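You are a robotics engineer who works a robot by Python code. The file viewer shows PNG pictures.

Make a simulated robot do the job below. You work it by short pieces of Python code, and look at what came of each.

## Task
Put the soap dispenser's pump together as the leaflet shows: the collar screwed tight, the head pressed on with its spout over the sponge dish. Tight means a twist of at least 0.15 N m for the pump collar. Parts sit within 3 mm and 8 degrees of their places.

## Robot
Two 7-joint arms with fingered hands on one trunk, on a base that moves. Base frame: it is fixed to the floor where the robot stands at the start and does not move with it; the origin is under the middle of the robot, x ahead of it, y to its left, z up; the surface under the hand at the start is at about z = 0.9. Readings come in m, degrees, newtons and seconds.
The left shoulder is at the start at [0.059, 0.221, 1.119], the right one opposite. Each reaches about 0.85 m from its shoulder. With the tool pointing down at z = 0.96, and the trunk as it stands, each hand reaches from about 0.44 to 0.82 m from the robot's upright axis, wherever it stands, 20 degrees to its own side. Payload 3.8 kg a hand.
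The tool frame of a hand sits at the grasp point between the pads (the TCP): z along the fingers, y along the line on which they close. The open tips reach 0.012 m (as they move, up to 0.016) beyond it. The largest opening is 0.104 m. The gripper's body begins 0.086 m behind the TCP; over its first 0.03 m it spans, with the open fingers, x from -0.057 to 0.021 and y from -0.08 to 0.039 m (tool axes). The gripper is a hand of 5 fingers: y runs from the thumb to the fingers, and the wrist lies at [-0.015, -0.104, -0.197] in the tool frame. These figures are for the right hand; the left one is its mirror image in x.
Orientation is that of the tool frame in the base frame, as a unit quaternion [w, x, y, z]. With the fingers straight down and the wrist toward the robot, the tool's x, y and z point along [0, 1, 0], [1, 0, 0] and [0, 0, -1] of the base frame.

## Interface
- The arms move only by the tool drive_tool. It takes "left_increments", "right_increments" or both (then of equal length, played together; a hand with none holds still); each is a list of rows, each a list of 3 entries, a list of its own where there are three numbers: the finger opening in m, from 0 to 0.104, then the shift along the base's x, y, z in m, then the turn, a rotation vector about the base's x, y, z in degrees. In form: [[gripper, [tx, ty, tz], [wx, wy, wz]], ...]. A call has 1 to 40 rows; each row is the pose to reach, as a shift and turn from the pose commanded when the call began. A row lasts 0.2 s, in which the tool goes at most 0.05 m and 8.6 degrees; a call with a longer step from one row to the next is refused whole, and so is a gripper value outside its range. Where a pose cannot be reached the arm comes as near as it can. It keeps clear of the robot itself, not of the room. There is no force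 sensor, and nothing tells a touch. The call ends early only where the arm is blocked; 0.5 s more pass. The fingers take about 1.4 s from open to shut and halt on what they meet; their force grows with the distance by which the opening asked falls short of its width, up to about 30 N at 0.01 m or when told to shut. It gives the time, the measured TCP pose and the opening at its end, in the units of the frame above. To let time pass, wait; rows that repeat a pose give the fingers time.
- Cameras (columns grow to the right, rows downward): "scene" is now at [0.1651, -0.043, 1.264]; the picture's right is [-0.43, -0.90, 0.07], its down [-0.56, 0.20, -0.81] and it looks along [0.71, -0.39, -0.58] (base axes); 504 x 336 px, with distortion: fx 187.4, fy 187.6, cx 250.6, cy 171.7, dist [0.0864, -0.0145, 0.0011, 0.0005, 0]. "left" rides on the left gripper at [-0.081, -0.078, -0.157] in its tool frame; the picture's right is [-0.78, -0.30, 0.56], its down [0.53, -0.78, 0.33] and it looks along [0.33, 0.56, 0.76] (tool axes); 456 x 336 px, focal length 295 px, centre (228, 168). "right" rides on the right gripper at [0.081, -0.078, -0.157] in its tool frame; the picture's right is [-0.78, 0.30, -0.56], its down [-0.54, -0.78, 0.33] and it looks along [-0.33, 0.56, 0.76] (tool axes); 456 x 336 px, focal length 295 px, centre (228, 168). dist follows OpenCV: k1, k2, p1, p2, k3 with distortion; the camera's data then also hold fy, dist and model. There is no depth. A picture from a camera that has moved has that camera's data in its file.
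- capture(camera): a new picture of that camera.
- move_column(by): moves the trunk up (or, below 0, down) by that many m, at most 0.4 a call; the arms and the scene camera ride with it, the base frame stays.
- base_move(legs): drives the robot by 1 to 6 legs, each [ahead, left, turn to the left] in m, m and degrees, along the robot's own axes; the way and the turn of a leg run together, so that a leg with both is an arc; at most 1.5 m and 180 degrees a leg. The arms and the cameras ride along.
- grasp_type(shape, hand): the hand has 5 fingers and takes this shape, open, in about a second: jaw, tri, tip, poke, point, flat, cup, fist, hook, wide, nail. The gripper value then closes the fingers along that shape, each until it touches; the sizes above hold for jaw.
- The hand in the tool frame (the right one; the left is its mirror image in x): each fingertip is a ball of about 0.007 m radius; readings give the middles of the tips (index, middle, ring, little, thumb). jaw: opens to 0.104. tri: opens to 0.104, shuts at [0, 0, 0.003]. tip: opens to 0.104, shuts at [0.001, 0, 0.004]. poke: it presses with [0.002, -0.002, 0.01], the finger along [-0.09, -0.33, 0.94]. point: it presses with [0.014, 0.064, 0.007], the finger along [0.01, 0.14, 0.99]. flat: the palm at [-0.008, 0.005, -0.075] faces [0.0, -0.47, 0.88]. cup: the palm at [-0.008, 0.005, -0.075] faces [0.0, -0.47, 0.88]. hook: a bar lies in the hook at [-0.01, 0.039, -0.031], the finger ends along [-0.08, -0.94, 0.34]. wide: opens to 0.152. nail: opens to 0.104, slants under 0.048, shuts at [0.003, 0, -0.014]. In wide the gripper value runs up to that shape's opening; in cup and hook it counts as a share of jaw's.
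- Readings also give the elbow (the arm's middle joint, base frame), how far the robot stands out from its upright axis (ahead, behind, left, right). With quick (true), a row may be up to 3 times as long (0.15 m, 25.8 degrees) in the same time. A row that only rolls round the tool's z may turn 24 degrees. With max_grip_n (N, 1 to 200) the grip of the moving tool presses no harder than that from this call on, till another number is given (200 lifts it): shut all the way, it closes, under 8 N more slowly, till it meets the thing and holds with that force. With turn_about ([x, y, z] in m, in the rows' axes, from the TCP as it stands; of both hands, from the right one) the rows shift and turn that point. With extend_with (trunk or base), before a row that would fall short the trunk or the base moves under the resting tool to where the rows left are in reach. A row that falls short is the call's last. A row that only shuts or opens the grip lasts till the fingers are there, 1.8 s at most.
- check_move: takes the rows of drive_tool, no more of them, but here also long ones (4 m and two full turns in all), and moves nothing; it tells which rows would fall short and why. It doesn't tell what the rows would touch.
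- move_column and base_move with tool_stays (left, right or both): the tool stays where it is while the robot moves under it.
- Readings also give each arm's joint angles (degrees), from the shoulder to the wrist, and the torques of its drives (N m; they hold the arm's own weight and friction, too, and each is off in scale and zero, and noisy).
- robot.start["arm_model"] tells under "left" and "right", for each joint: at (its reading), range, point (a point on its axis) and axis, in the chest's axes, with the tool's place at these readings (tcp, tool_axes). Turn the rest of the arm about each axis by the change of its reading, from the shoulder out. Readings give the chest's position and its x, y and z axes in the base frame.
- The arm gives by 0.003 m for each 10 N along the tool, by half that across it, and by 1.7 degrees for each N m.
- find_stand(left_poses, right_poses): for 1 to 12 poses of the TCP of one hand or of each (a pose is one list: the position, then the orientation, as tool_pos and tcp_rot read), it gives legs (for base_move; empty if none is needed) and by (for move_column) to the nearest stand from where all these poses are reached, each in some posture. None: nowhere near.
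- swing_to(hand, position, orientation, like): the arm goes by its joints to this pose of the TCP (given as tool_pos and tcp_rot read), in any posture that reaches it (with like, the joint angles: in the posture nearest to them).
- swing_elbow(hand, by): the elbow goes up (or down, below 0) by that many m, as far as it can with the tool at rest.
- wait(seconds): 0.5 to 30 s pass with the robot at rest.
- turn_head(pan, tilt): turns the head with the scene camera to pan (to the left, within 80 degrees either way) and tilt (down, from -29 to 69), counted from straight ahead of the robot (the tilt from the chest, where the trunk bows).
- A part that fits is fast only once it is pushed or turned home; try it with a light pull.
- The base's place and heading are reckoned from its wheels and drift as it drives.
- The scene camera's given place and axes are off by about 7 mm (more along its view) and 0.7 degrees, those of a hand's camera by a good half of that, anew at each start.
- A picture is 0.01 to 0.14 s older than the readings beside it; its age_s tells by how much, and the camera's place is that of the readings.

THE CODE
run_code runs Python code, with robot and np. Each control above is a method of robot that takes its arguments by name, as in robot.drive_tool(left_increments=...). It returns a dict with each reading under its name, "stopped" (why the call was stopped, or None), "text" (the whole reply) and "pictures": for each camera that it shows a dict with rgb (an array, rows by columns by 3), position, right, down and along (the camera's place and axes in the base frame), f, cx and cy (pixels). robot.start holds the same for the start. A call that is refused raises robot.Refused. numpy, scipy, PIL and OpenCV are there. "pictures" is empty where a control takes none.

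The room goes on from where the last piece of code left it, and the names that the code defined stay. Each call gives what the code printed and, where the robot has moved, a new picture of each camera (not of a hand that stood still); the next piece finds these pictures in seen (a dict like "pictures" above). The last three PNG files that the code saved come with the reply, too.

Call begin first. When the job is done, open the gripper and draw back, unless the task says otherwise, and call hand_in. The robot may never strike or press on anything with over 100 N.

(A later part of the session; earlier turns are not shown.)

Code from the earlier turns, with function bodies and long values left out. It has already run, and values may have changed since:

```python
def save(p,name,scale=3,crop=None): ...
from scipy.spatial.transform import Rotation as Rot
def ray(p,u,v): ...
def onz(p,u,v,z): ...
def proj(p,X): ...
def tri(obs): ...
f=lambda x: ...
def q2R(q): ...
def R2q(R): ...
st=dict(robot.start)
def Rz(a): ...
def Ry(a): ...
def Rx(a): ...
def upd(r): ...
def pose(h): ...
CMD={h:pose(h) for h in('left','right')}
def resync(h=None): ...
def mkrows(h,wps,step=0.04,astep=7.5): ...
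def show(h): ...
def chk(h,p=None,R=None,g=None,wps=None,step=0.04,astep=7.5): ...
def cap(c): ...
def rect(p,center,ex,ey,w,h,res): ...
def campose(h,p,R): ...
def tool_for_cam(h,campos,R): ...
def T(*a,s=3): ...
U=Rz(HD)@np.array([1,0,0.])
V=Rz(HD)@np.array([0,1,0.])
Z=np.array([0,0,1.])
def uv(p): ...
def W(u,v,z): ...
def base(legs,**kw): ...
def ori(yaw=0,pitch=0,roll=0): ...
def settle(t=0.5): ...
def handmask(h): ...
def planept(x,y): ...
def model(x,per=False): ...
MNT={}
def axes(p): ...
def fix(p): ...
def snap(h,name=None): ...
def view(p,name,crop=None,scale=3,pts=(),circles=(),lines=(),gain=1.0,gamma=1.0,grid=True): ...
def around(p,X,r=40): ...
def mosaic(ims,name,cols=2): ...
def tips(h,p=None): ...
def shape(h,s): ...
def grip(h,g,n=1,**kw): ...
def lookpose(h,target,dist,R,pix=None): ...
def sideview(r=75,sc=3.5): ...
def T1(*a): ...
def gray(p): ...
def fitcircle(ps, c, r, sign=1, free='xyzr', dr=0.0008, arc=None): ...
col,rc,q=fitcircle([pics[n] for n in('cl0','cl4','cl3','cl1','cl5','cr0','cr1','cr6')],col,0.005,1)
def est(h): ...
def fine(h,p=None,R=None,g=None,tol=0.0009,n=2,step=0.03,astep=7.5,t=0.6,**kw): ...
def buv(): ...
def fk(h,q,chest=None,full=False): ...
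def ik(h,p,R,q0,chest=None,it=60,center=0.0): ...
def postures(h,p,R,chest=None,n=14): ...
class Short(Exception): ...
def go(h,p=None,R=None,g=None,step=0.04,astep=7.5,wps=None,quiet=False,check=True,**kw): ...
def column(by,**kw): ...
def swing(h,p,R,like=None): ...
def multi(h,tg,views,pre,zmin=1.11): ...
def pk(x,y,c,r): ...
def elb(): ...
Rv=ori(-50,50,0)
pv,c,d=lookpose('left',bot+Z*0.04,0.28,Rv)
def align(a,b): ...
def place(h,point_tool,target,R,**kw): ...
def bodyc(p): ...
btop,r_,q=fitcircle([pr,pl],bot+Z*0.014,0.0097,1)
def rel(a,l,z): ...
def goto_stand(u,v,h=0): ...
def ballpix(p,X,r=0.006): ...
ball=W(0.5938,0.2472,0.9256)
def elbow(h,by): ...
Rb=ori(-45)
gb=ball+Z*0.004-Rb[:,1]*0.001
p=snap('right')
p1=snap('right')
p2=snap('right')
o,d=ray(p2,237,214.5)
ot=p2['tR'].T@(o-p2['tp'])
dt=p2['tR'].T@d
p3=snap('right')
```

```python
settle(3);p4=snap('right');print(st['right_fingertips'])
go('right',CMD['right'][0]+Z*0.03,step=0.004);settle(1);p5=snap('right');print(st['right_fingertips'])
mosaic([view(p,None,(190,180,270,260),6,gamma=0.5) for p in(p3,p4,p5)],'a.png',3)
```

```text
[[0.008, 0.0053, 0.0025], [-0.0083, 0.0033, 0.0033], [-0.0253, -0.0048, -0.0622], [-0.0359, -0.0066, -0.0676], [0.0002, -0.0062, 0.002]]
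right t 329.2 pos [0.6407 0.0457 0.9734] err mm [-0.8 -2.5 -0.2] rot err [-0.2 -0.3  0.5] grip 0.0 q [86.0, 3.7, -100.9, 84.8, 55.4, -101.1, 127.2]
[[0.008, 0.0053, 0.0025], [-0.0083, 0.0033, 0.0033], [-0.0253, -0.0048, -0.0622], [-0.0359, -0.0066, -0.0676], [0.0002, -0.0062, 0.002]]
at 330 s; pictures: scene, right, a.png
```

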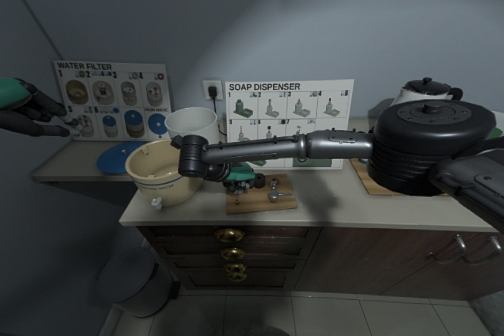

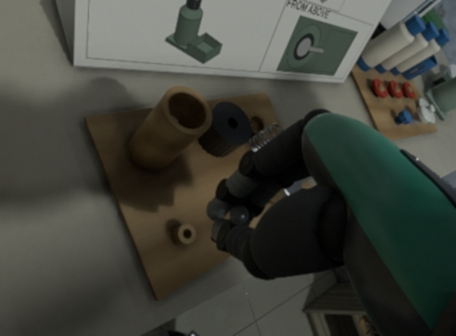

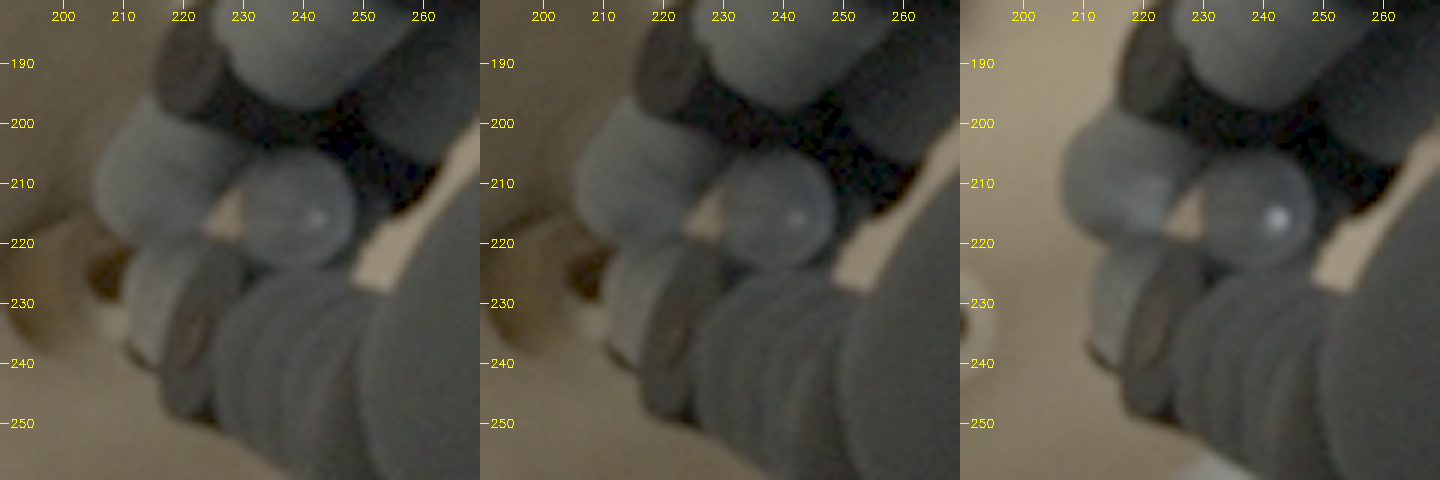

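```python
def smooth(h,p,R=None,n=20,**kw):
    p0,Ra=CMD[h];R=Ra if R is None else R;rv=Rot.from_matrix(R@Ra.T).as_rotvec()
    wps=[]
    for i in range(1,n+1):
        t=0.5-0.5*np.cos(np.pi*i/n);wps.append((p0+(np.array(p)-p0)*t,Rot.from_rotvec(rv*t).as_matrix()@Ra,None))
    return go(h,wps=wps,step=0.049,astep=8.5,**kw)
smooth('right',W(0.61,0.235,1.07),ori(-40),n=14)
smooth('right',rel(0.51,-0.24,1.11),ori(-20),n=24)
go('left',rel(0.48,0.12,1.19),ori(-30,35,0))
p6=snap('right');view(p6,'a.png',(190,180,270,260),6,gamma=0.5);elb()
```

```text
right t 335.3 pos [0.6528 0.0315 1.0705] err mm [-0.2  1.1  0.5] rot err [-0.  -0.4 -0.2] grip 0.0 q [95.0, 8.2, -94.2, 89.0, 60.4, -104.7, 117.7]
right t 340.4 pos [ 0.5884 -0.2289  1.1108] err mm [-1.1  0.1  0.8] rot err [ 0.  -0.1  0.1] grip 0.0 q [100.6, 61.2, -93.9, 114.9, 59.5, -81.5, 76.1]
left t 342.2 pos [0.674  0.1222 1.1919] err mm [-0.1 -0.   1.9] rot err [0.2 0.1 0.2] grip 0.0001 q [73.8, 75.2, -67.9, 134.5, 42.0, -37.3, 51.0]
right elbow [ 0.3097 -0.2569  1.2989] shelf dist 0.638
at 342 s; pictures: scene, right, left, a.png
```

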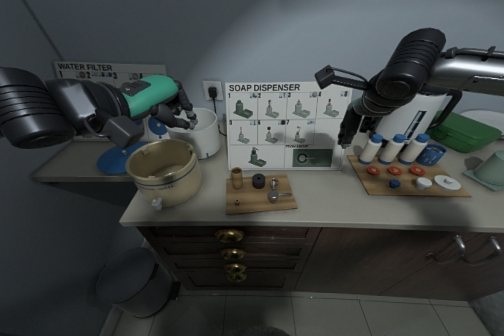

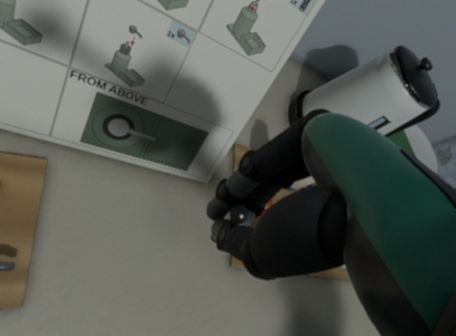

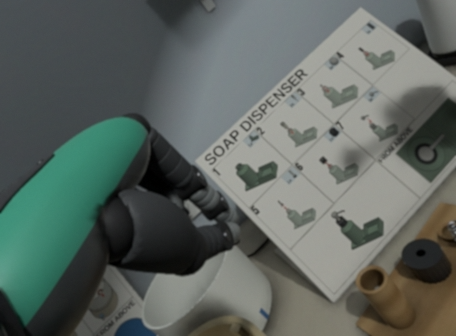

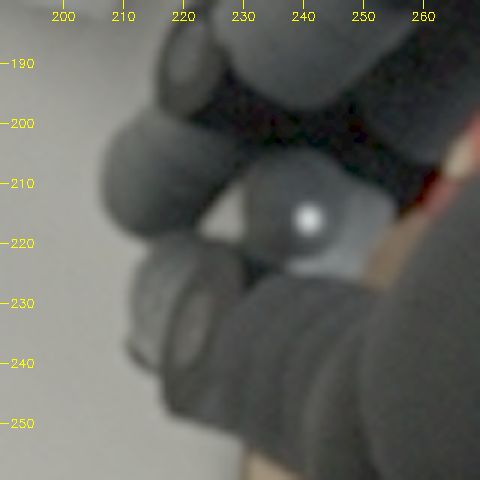

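```python
goto_stand(0.15,-0.265)
upd(robot.turn_head(pan=-25,tilt=38))
pr=snap('right');elb()
go('left',wps=[(pv+Z*0.06-U*0.03+V*0.05,Rv,None),(pv,Rv,None)]);settle()
pl=snap('left');pr=snap('right')
mosaic([view(pr,None,(100,140,280,300),4,circles=[(btop,0.0097)],gamma=0.7),view(pl,None,(240,80,420,240),4,circles=[(btop,0.0097)],gamma=0.7)],'a.png')
```

```text
base [0.0595, -0.2976, -18.7] [0.549, 0.393, 0.565, 0.531]
[  0.1504  -0.2636 -18.7   ]
right elbow [ 0.3283 -0.7266  1.2996] shelf dist 0.282
left t 351.7 pos [ 0.5111 -0.6439  1.0839] err mm [ 1.1  0.9 -0.1] rot err [-0.  0.  0.] grip 0.0001 q [53.5, 17.5, -69.3, 91.7, -4.4, -18.6, 57.5]
at 352 s; pictures: scene, right, left, a.png
```

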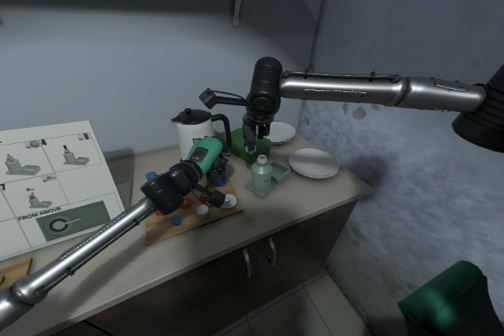

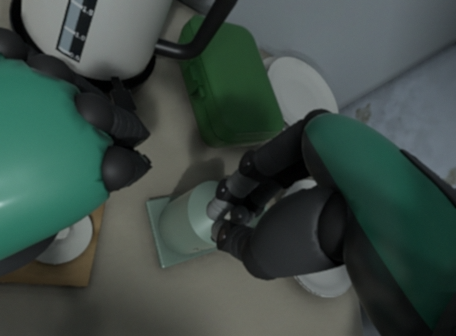

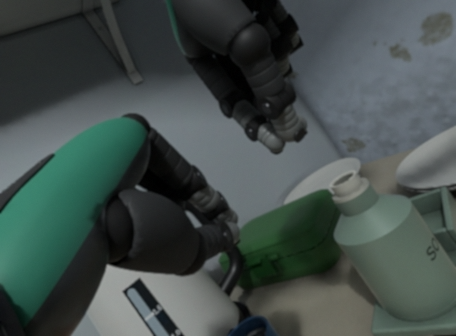

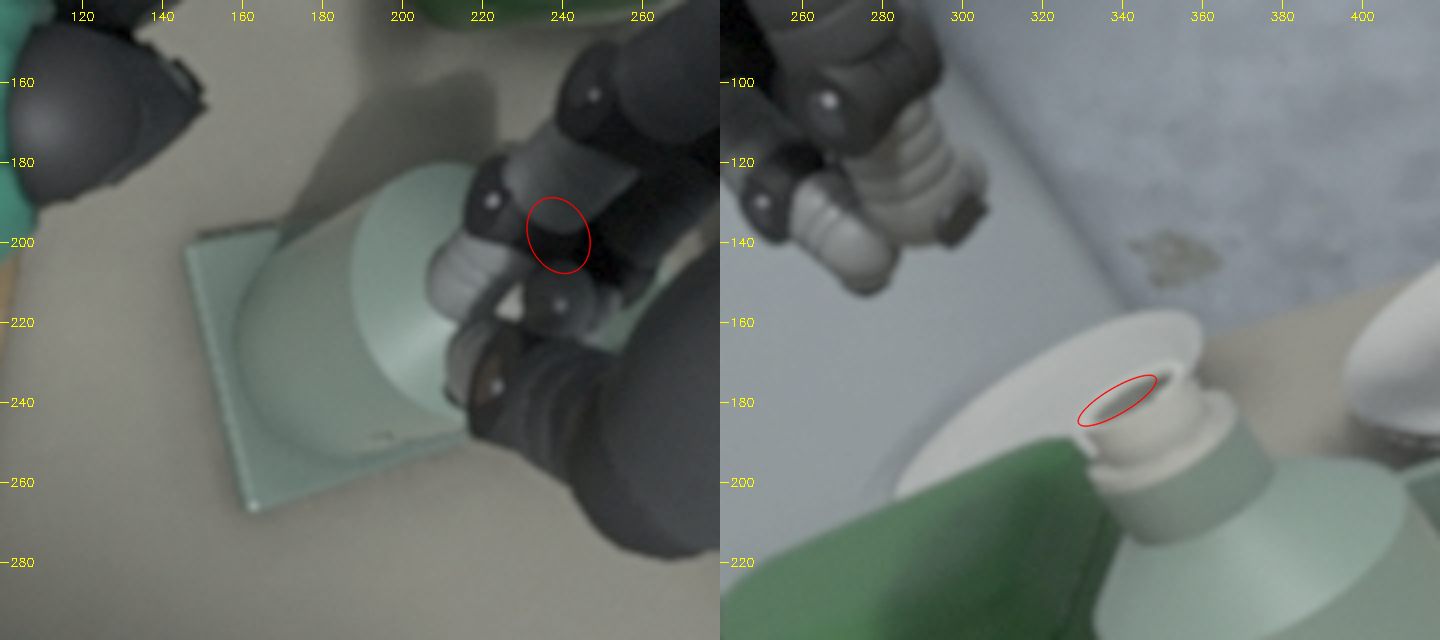

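```python
Rg=ori(-20)
smooth('right',btop+Z*0.06,Rg,n=14);settle()
pl=snap('left');pr=snap('right')
def relocate(ps,guess,r=0.0096,rng=0.006):
    best=None
    for dx in(-rng,0,rng):
        for dy in(-rng,0,rng):
            t=np.linspace(0,2*np.pi,36,endpoint=False)
            c,_,q=fitcircle(ps,guess+np.array([dx,dy,0])*0.6,r,1,'xy')
            if best is None or q>best[1]: best=(c,q)
    return best
btop2,q=relocate([pl,pr],btop);print(uv(btop2),q,uv(btop2-btop))
for p in(pl,pr): print(uv(fitcircle([p],btop2,0.0096,1,'xy')[0]-btop2))
mosaic([view(pr,None,(150,180,260,270),7,circles=[(btop2,0.0096)],gamma=0.7),view(pl,None,(280,110,380,210),7,circles=[(btop2,0.0096)]+[(t,0.007,'v') for t in np.array(tips('right',pr))[[0,1,4]]],gamma=0.7)],'a.png')
```

```text
right t 357.3 pos [ 0.4843 -0.7594  1.0999] err mm [0.6 1.8 0.7] rot err [ 0.2  0.1 -0.3] grip 0.0 q [97.5, 62.7, -93.5, 102.9, 60.0, -73.0, 64.6]
[ 0.6955 -0.5696  1.0392] 0.609 [-0.0037 -0.      0.    ]
[-0.0015  0.0009  0.    ]
[0.0003 0.     0.    ]
at 358 s; pictures: scene, right, a.png
```

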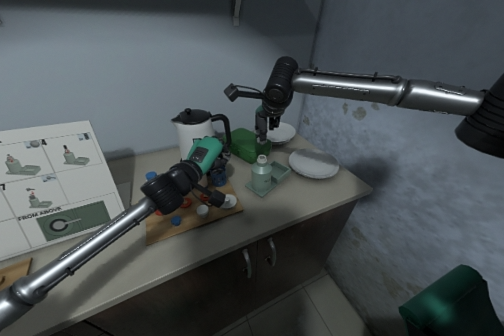

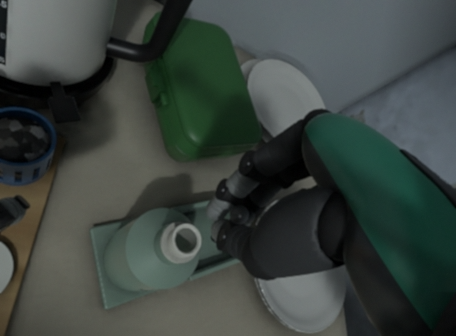

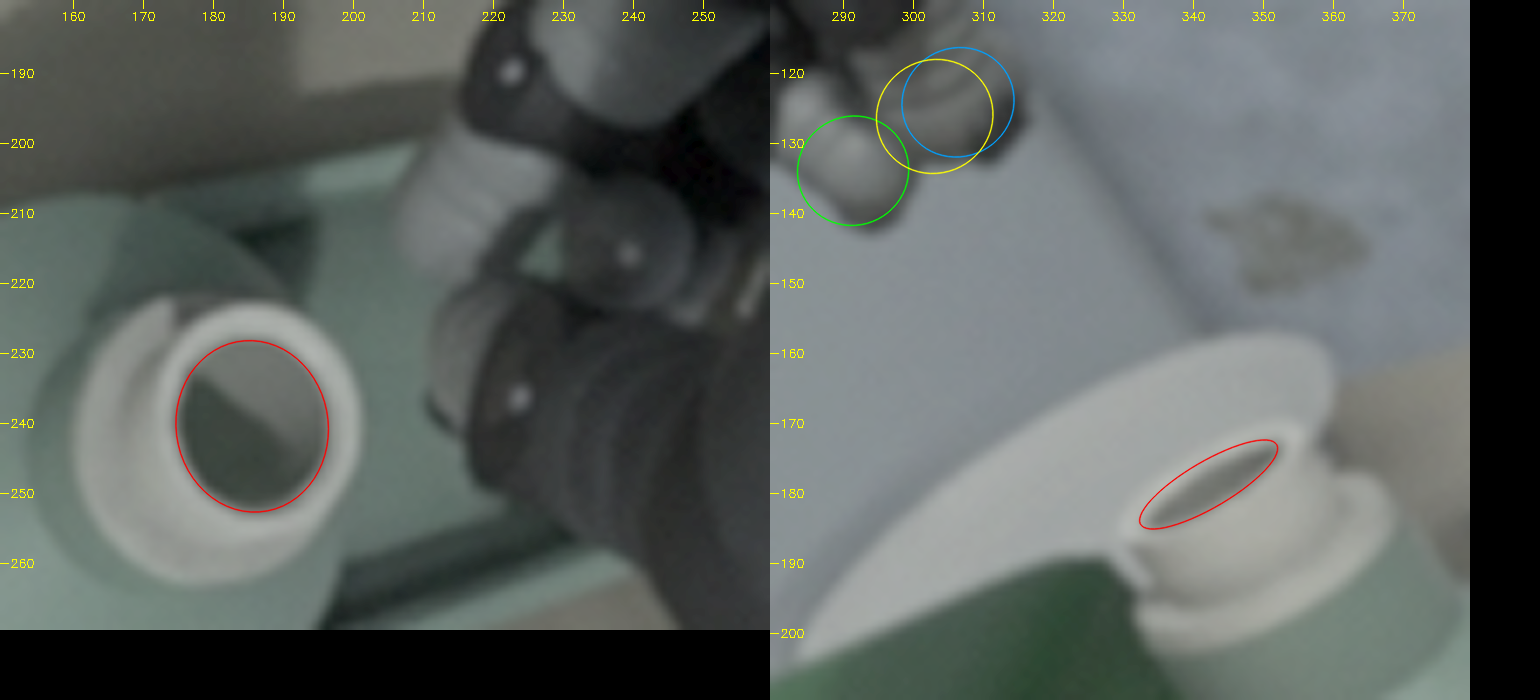

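```python
btop=btop2
tg=btop+Z*0.0135-Rg[:,1]*0.0006
smooth('right',tg,Rg,n=12)
pr=fine('right',tg,Rg,tol=0.0007);pl=snap('left')
tt=np.array(tips('right',pr))[[0,1,4]]
mosaic([view(pr,None,(180,180,270,270),8,circles=[(btop,0.0096)]+[(t,0.007,'v') for t in tt],gamma=0.7),view(pl,None,(295,130,385,220),8,circles=[(btop,0.0096)]+[(t,0.007,'v') for t in tt],gamma=0.7)],'a.png')
```

```text
right t 362.5 pos [ 0.4806 -0.7573  1.0542] err mm [0.9 2.3 1.5] rot err [ 0.2 -0.1 -0.3] grip 0.0 q [94.2, 63.3, -97.1, 104.2, 55.7, -68.4, 68.6]
right t 365.7 at [ 0.6945 -0.5696  1.052 ] err [-0.4 -0.2 -0.7] [ 0.1 -0.   0.4] grip 0.0 q [93.9, 63.6, -97.1, 104.1, 55.6, -67.7, 68.0]
at 366 s; pictures: scene, right, a.png
```

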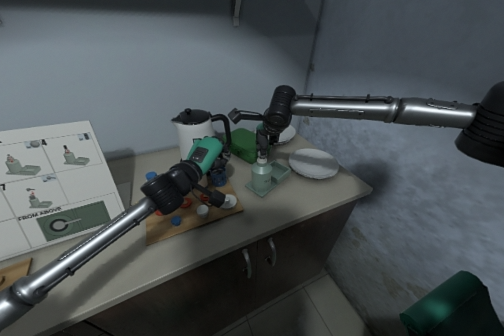

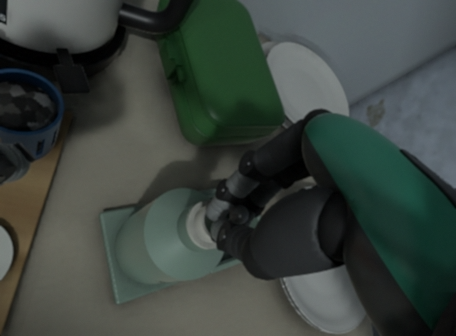

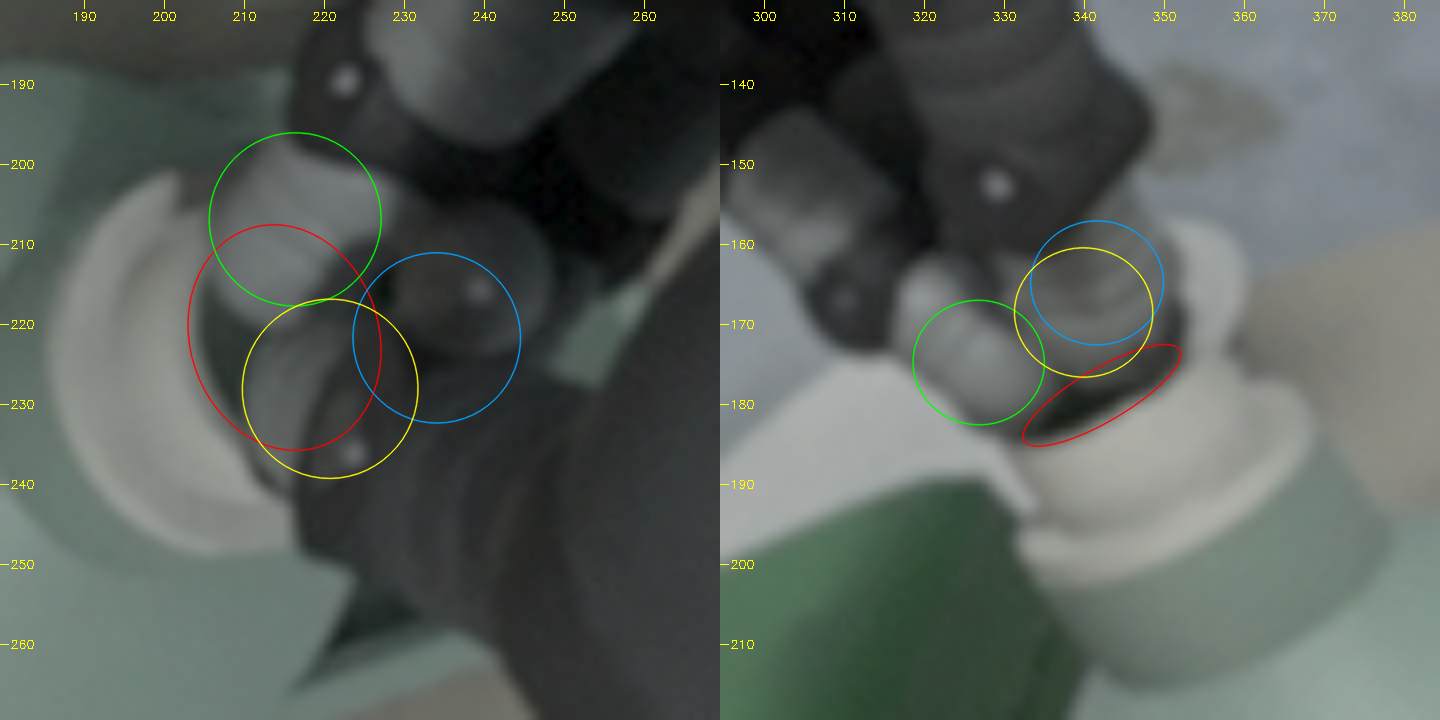

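```python
ims=[]
for g in(0.0035,0.007,0.0105,0.014):
    grip('right',g,2);pr=snap('right');ims.append(view(pr,None,(180,180,270,270),4,gamma=0.6))
mosaic(ims,'a.png',4)
```

```text
right grip 0.0021 [[0.0075, 0.0093, 0.0035], [-0.0092, 0.0092, 0.0043], [-0.0249, -0.0062, -0.0563], [-0.0376, -0.0077, -0.0626], [-0.0001, -0.01, 0.0029]] None
right grip 0.0054 [[0.0088, 0.011, 0.0043], [-0.009, 0.01, 0.004], [-0.0251, -0.0061, -0.0553], [-0.0363, -0.0091, -0.0619], [0.0007, -0.0122, 0.003]] None
right grip 0.0086 [[0.0088, 0.0117, 0.0046], [-0.0084, 0.0126, 0.0038], [-0.0251, -0.0061, -0.0553], [-0.0363, -0.0091, -0.0619], [0.0006, -0.0133, 0.0032]] None
right grip 0.0124 [[0.0092, 0.0143, 0.0037], [-0.0079, 0.0137, 0.0043], [-0.0251, -0.0061, -0.0553], [-0.0363, -0.0091, -0.0619], [0.0004, -0.0151, 0.0037]] None
at 371 s; pictures: scene, right, a.png
```

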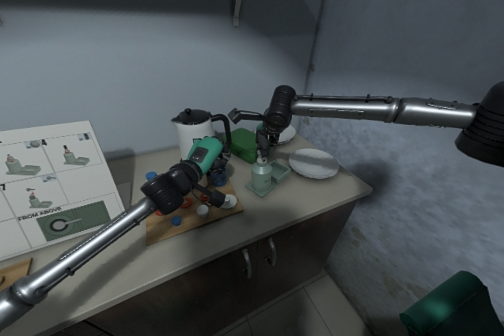

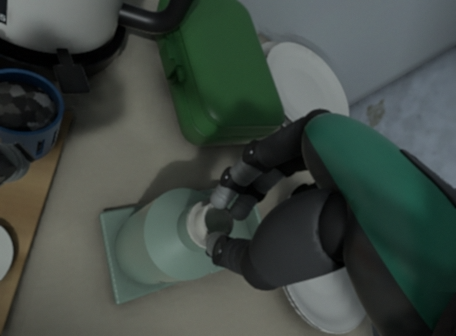

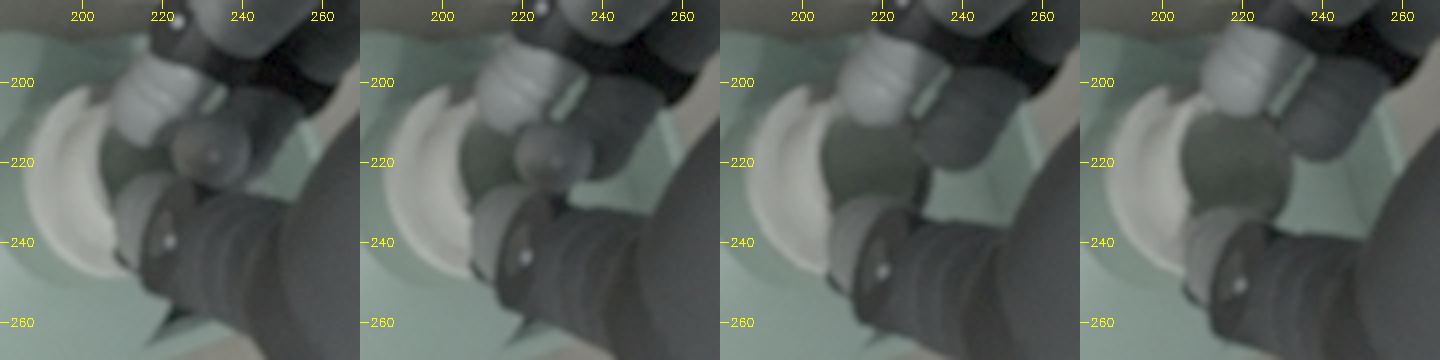

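```python
go('right',CMD['right'][0]+Z*0.05)
def lookdown(h=0.22,name='a.png'):
    Rt=ori(-15,-8,12);pt=btop+Z*h-Rt@MNT['right'][0];print(uv(pt))
    go('right',pt,Rt);settle();p=snap('right')
    d=(btop-p['position']);print('offset',uv(d))
    view(p,name,around(p,btop,28),14,gamma=0.6);return p
p=lookdown()
```

```text
right t 373.9 pos [ 0.4787 -0.7578  1.1033] err mm [-1.   1.8  0.6] rot err [ 0.  -0.1  0.4] grip 0.0124 q [97.5, 63.9, -93.3, 104.6, 60.1, -73.2, 64.4]
[ 0.7343 -0.6277  1.0801]
right t 375.4 pos [ 0.4953 -0.8278  1.0797] err mm [-3.3 -0.4 -0.4] rot err [-0.  -0.1  0.3] grip 0.0125 q [93.1, 63.5, -91.4, 82.0, 82.4, -60.0, 39.5]
offset [ 0.0064  0.0005 -0.2192]
at 376 s; pictures: scene, right, a.png
```

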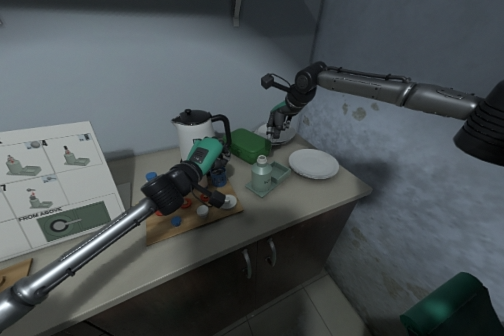

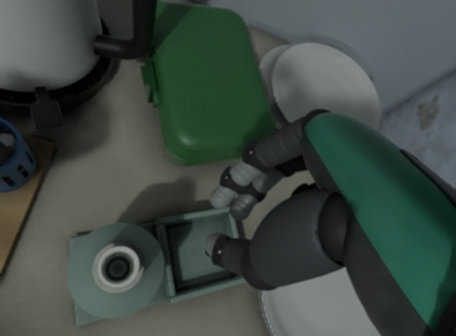

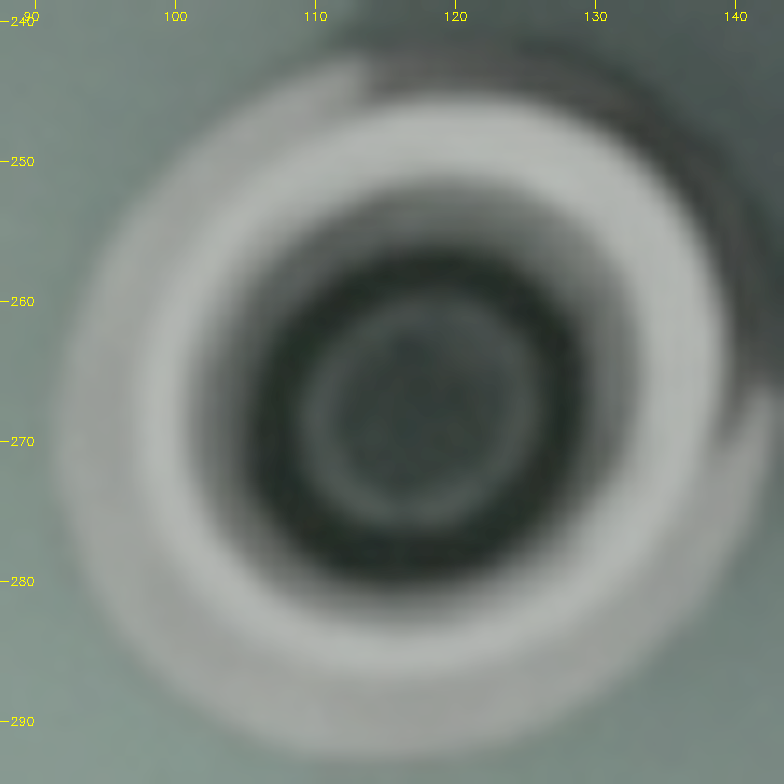

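```python
def to_board(u=0.13,v=0.22):
    go('right',wps=[(CMD['right'][0]*[1,1,0]+Z*1.14,None,None),(rel(0.51,-0.24,1.14),ori(-10),None)],quiet=True)
    go('left',wps=[(pv+Z*0.06-U*0.03+V*0.05,Rv,None),(rel(0.48,0.12,1.19),ori(-30,35,0),None)],quiet=True)
    goto_stand(u,v);upd(robot.turn_head(pan=0,tilt=42))
to_board()
spr0=W(0.661,0.129,0.940)
grip('right',0.035)
PS=[]
go('right',W(0.63,0.07,1.03),ori(25,25));settle(0.7);PS.append(snap('right'))
go('right',W(0.66,0.07,1.02),ori(-5,0));settle(0.7);PS.append(snap('right'))
go('right',W(0.655,0.12,1.02),ori(-35,10));settle(0.7);PS.append(snap('right'))
mosaic([view(p,None,around(p,spr0-Z*0.015,36),7,circles=[(spr0,0.008),(spr0*[1,1,0]+Z*0.906,0.008)],gamma=0.7) for p in PS],'a.png',3)
```

```text
base [0.1938, 0.1699, -18.9] [0.565, 0.393, 0.564, 0.535]
[  0.1303   0.2224 -18.9   ]
right grip 0.0321 [[0.0086, 0.0238, 0.0039], [-0.0084, 0.0257, 0.0043], [-0.0251, -0.0061, -0.0553], [-0.0363, -0.0091, -0.0619], [0.0001, -0.0247, 0.0022]] None
right t 390.1 pos [ 0.6216 -0.1315  1.0294] err mm [ 1.7  0.9 -0.6] rot err [-0.2  0.2 -0.1] grip 0.0322 q [77.5, 68.2, -96.1, 122.7, 17.4, -32.3, 68.4]
right t 392.5 pos [ 0.6502 -0.1416  1.0197] err mm [ 1.8  0.3 -0.3] rot err [-0.3 -0.  -0. ] grip 0.0322 q [86.7, 47.2, -95.4, 106.5, 48.5, -68.6, 73.3]
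right t 394.7 pos [ 0.6593 -0.0924  1.0217] err mm [-0.1  0.5  1.7] rot err [-0.1 -0.  -0.1] grip 0.0322 q [84.9, 28.2, -96.4, 101.7, 37.6, -97.9, 108.9]
at 395 s; pictures: scene, right, left, a.png
```

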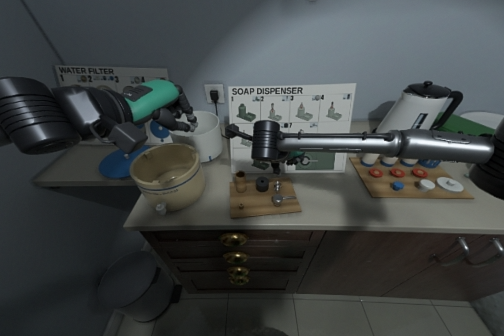

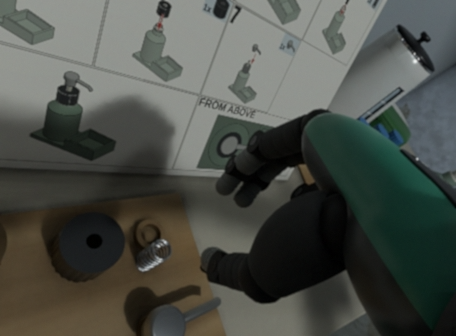

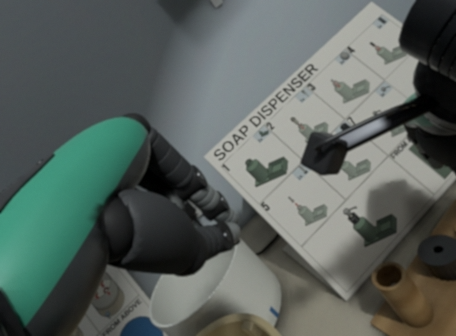

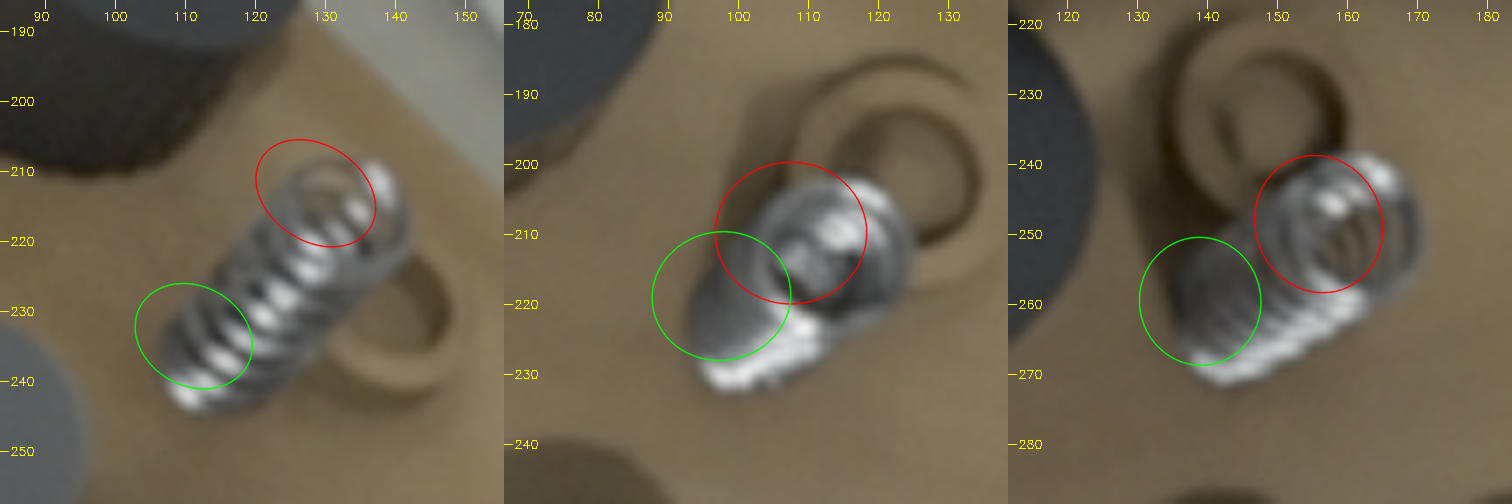

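```python
sp,e=T1((PS[0],133,216.3),(PS[1],114,212.5),(PS[2],161.2,249.5));print(uv(sp),e)
sf,e=T1((PS[0],114.8,237.2),(PS[1],101.8,222.5),(PS[2],143.5,262));print(uv(sf),e)
col2,q=relocate(PS,col,0.005);print(uv(col2),q,uv(col2-col))
mosaic([view(p,None,around(p,sp-Z*0.015,36),7,circles=[(sp,0.0083),(sp*[1,1,0]+Z*0.906,0.0083)],gamma=0.7) for p in PS],'a.png',3)
```

```text
[0.6601 0.1244 0.9412] [0.0006, 0.0006, 0.0012]
[0.6589 0.1247 0.907 ] [0.0013, 0.0001, 0.0014]
[0.6744 0.1742 0.9389] 0.832 [-0.0008 -0.0017  0.    ]
at 395 s; pictures: a.png
```

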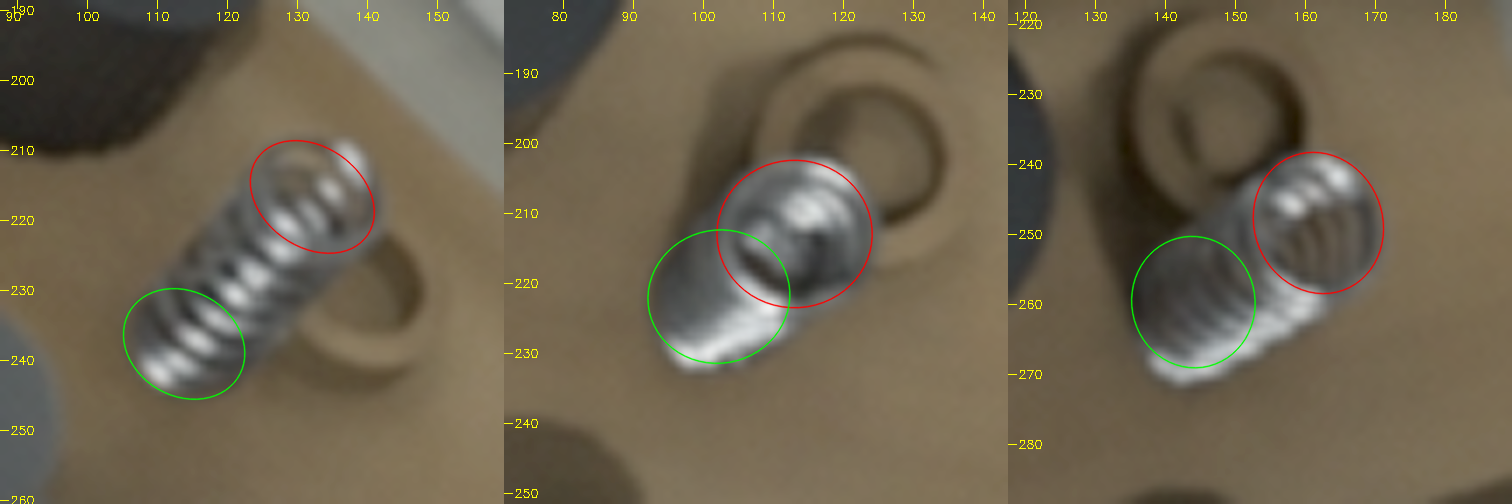

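```python
sp=W(0.6597,0.1245,0.941)
grip('right',0.028)
Rs=ori(-30);gs=sp-Z*0.0048-Rs[:,1]*0.0008
fine('right',gs+Z*0.03,Rs,n=1)
p=fine('right',gs,Rs,step=0.008,tol=0.0007)
view(p,'a.png',(170,170,280,280),8,circles=[(t,0.007,'v') for t in np.array(tips('right',p))[[0,1,4]]]+[(sp,0.008),(sp-Z*0.035,0.008)],gamma=0.6)
```

```text
right grip 0.0294 [[0.009, 0.0219, 0.0045], [-0.0087, 0.022, 0.0033], [-0.0249, -0.0057, -0.0557], [-0.0363, -0.008, -0.0626], [0.0007, -0.02, 0.003]] None
right t 400.9 at [0.6584 0.125  0.967 ] err [-0.6  0.1  0.8] [-0.  -0.1 -0.1] grip 0.0286 q [80.3, 29.3, -96.1, 95.7, 42.0, -86.1, 102.1]
right t 405.1 at [0.6583 0.1245 0.9368] err [-0.7 -0.4  0.6] [-0.  -0.   0.4] grip 0.0286 q [77.3, 28.6, -97.3, 93.4, 39.1, -83.2, 102.7]
at 405 s; pictures: scene, right, a.png
```

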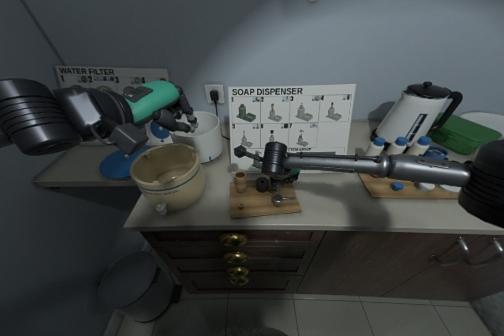

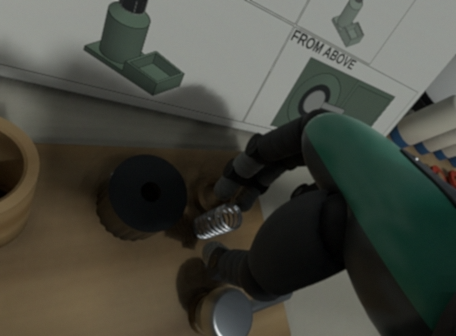

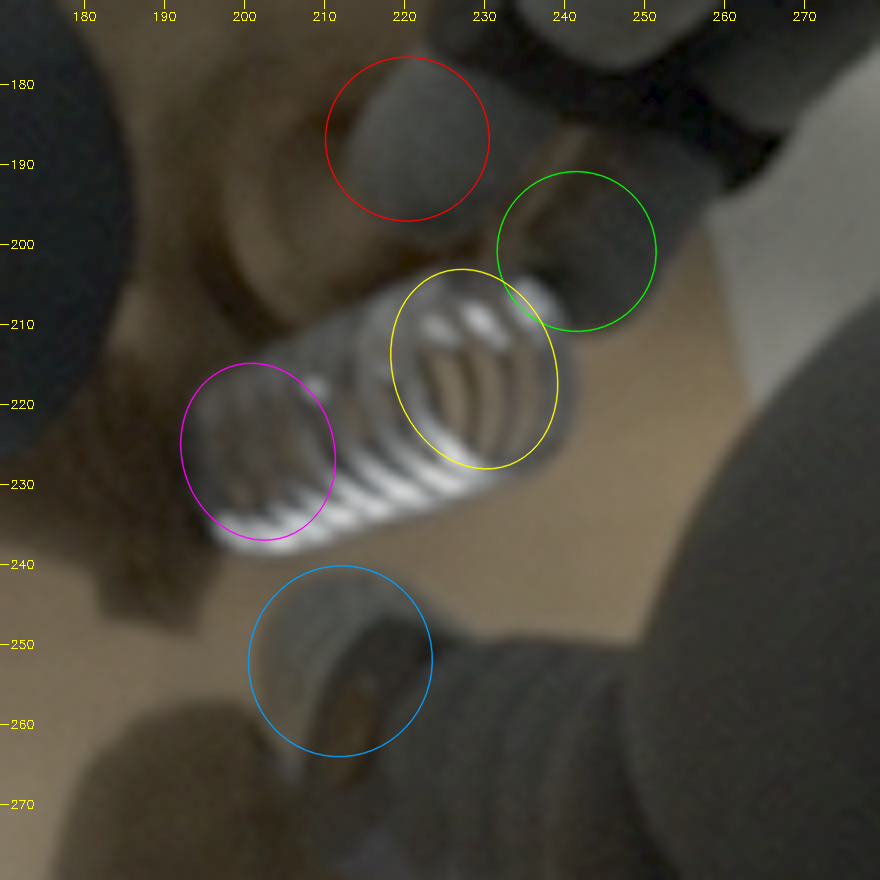

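```python
go('right',CMD['right'][0]-Z*0.001);
grip('right',0.0,1,max_grip_n=4);settle();p1=snap('right')
go('right',CMD['right'][0]+Z*0.03,step=0.006);settle();p2=snap('right');print(st['right_fingertips'])
settle(3);p3=snap('right');print(st['right_fingertips'])
mosaic([view(p,None,(180,180,265,265),6,gamma=0.6) for p in(p1,p2,p3)],'a.png',3)
```

```text
right t 407.4 pos [ 0.6635 -0.089   0.9355] err mm [-1.2  0.5  0.3] rot err [-0.1 -0.   0.3] grip 0.0286 q [77.2, 28.3, -97.2, 93.2, 39.1, -83.2, 102.7]
right grip 0.0086 [[0.0091, 0.0107, 0.0039], [-0.0082, 0.011, 0.0039], [-0.0246, -0.0071, -0.0587], [-0.0364, -0.0081, -0.0649], [-0.0001, -0.0164, 0.0024]] None
right t 410.9 pos [ 0.6641 -0.0902  0.9658] err mm [-0.6 -0.7  0.6] rot err [-0.1 -0.   0.3] grip 0.0091 q [80.6, 29.5, -96.4, 95.9, 42.1, -85.5, 101.8]
[[0.0087, 0.0111, 0.0043], [-0.0088, 0.0099, 0.004], [-0.0242, -0.0056, -0.062], [-0.0359, -0.0077, -0.0683], [0.001, -0.015, 0.0028]]
[[0.0077, 0.0098, 0.0036], [-0.0088, 0.0099, 0.004], [-0.0242, -0.0056, -0.062], [-0.0366, -0.0063, -0.0681], [-0.0004, -0.0159, 0.0026]]
at 414 s; pictures: scene, right, a.png
```

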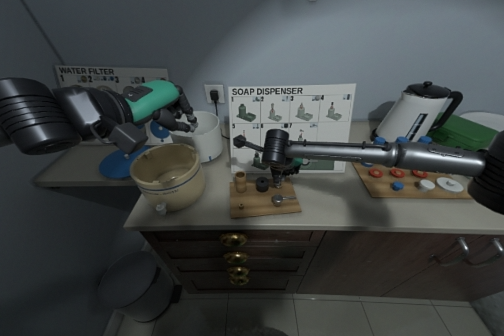

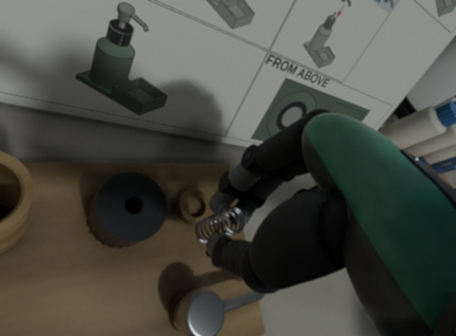

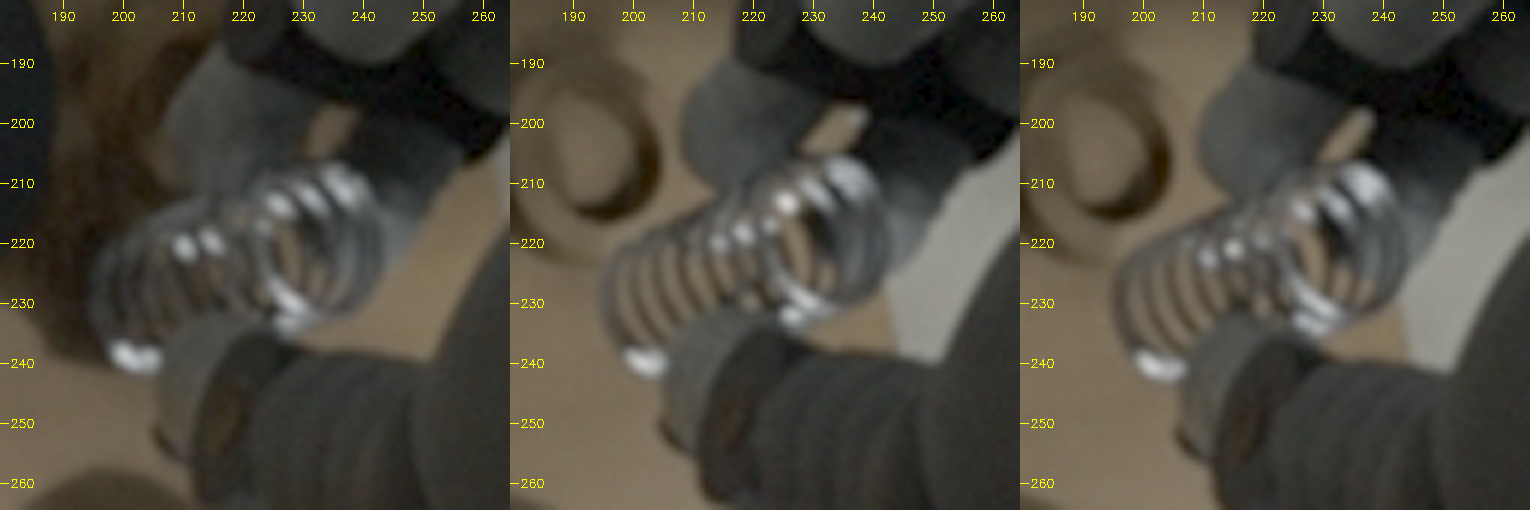

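```python
def to_bottle(z=1.13,left=True):
    smooth('right',CMD['right'][0]*[1,1,0]+Z*1.05,None,n=6,quiet=True)
    smooth('right',rel(0.51,-0.24,z),ori(-20),n=12,quiet=True)
    goto_stand(0.15,-0.265);upd(robot.turn_head(pan=-25,tilt=38))
    if left: go('left',wps=[(pv+Z*0.06-U*0.03+V*0.05,Rv,None),(pv,Rv,None)],quiet=True)
to_bottle()
smooth('right',btop+Z*0.07,Rg,n=8);settle()
pl=snap('left');pr=snap('right');print(st['right_fingertips'])
btop2,q=relocate([pl,pr],btop);print(uv(btop2),q,uv(btop2-btop))
mosaic([view(pr,None,(150,180,260,270),7,circles=[(btop2,0.0096)],gamma=0.7),view(pl,None,(275,100,385,200),7,circles=[(btop2,0.0096)],gamma=0.7)],'a.png')
```

```text
base [0.0568, -0.3043, -19.6] [0.559, 0.393, 0.564, 0.53]
[  0.1499  -0.2708 -19.6   ]
right t 429.9 pos [ 0.4822 -0.7566  1.1114] err mm [2.1 3.4 2.2] rot err [-0.   0.1 -0. ] grip 0.0109 q [89.6, 60.5, -83.9, 102.2, 57.5, -76.8, 63.3]
[[0.0077, 0.0098, 0.0036], [-0.0088, 0.0099, 0.004], [-0.0242, -0.0056, -0.062], [-0.0366, -0.0063, -0.0681], [-0.0004, -0.0159, 0.0026]]
[ 0.6924 -0.5732  1.0392] 0.58 [-0.0031 -0.0035  0.    ]
at 430 s; pictures: scene, right, left, a.png
```

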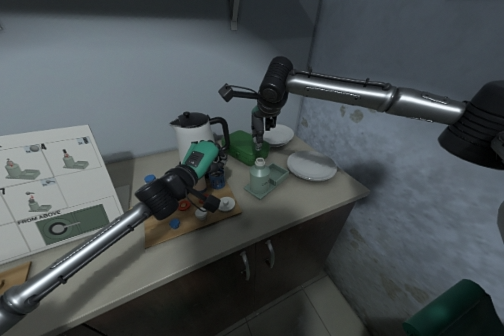

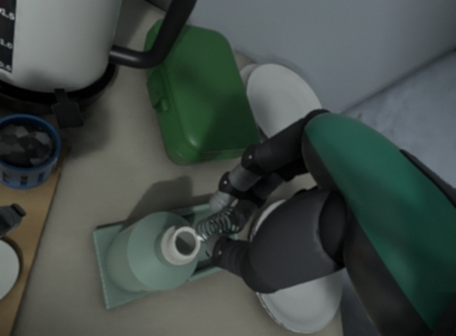

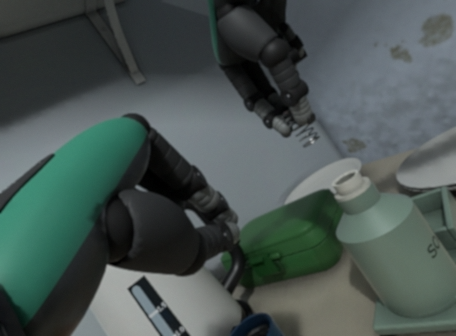

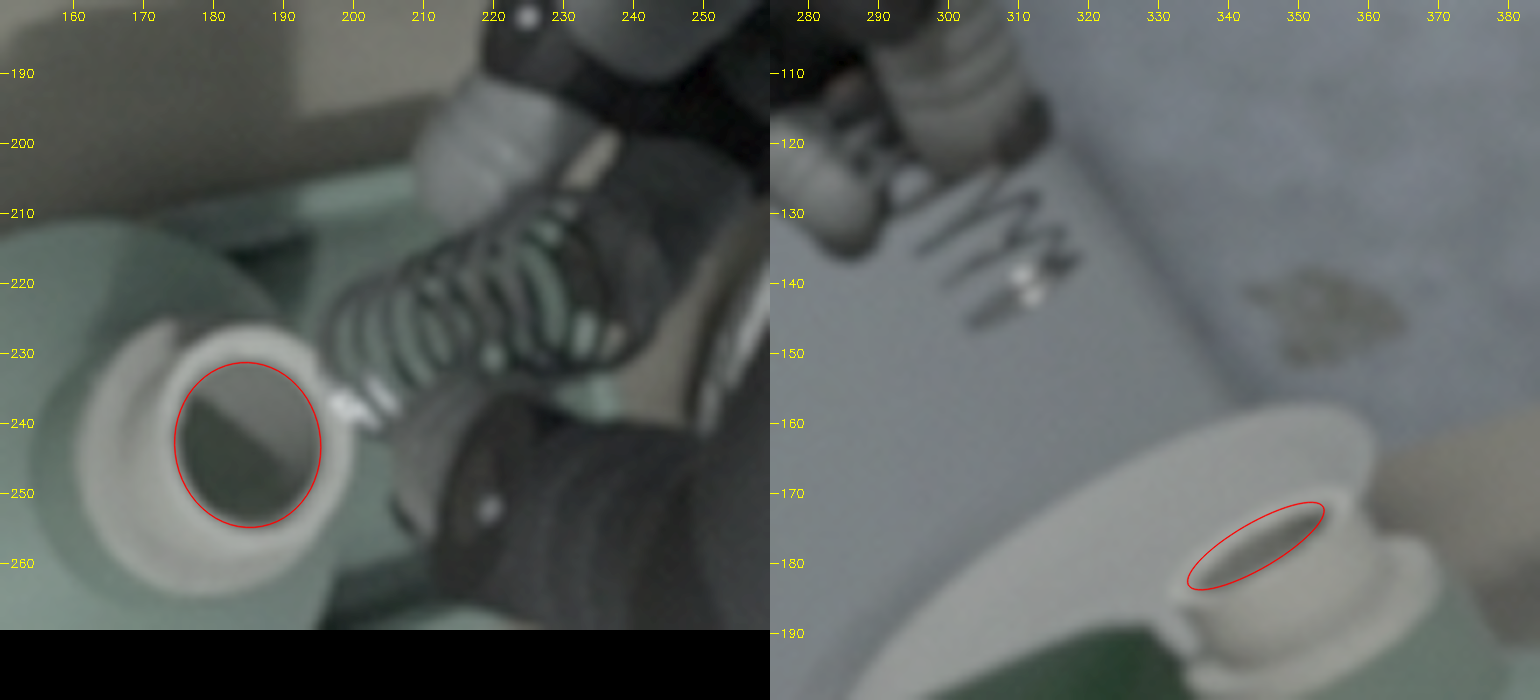

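```python
sb,e=T1((pr,204.7,230.8),(pl,311,141.5));print(uv(sb),e)
mo,e=T1((pr,185,243),(pl,344.6,178.2));print(uv(mo),e)
o,d=ray(pr,232.7,220);stp=onz(pr,232.7,220,sb[2]+0.035);print(uv(stp-sb))
btop=mo*[1,1,0]+Z*1.039
hb=pr['tR'].T@(sb-pr['tp']);print(hb)
pr=place('right',hb,mo+Z*0.003,Rg,step=0.01,tol=0.0007);pl=snap('left')
sbp=pr['tp']+pr['tR']@hb
mosaic([view(pr,None,(170,180,260,270),8,circles=[(mo,0.0096),(sbp,0.008)],gamma=0.7),view(pl,None,(300,130,390,220),8,circles=[(mo,0.0096),(sbp,0.008)],gamma=0.7)],'a.png')
```

```text
[ 0.694  -0.5665  1.0836] [0.0001, 0.0001]
[ 0.6925 -0.5736  1.0381] [0.0, 0.0]
[0.0007 0.0002 0.035 ]
[-0.0011 -0.0027  0.0269]
right t 435.6 at [ 0.6951 -0.5739  1.0675] err [-0.3 -0.4 -0.5] [ 0.1  0.1 -0. ] grip 0.0098 q [85.0, 61.7, -85.3, 102.5, 53.7, -72.1, 65.2]
at 436 s; pictures: scene, right, a.png
```

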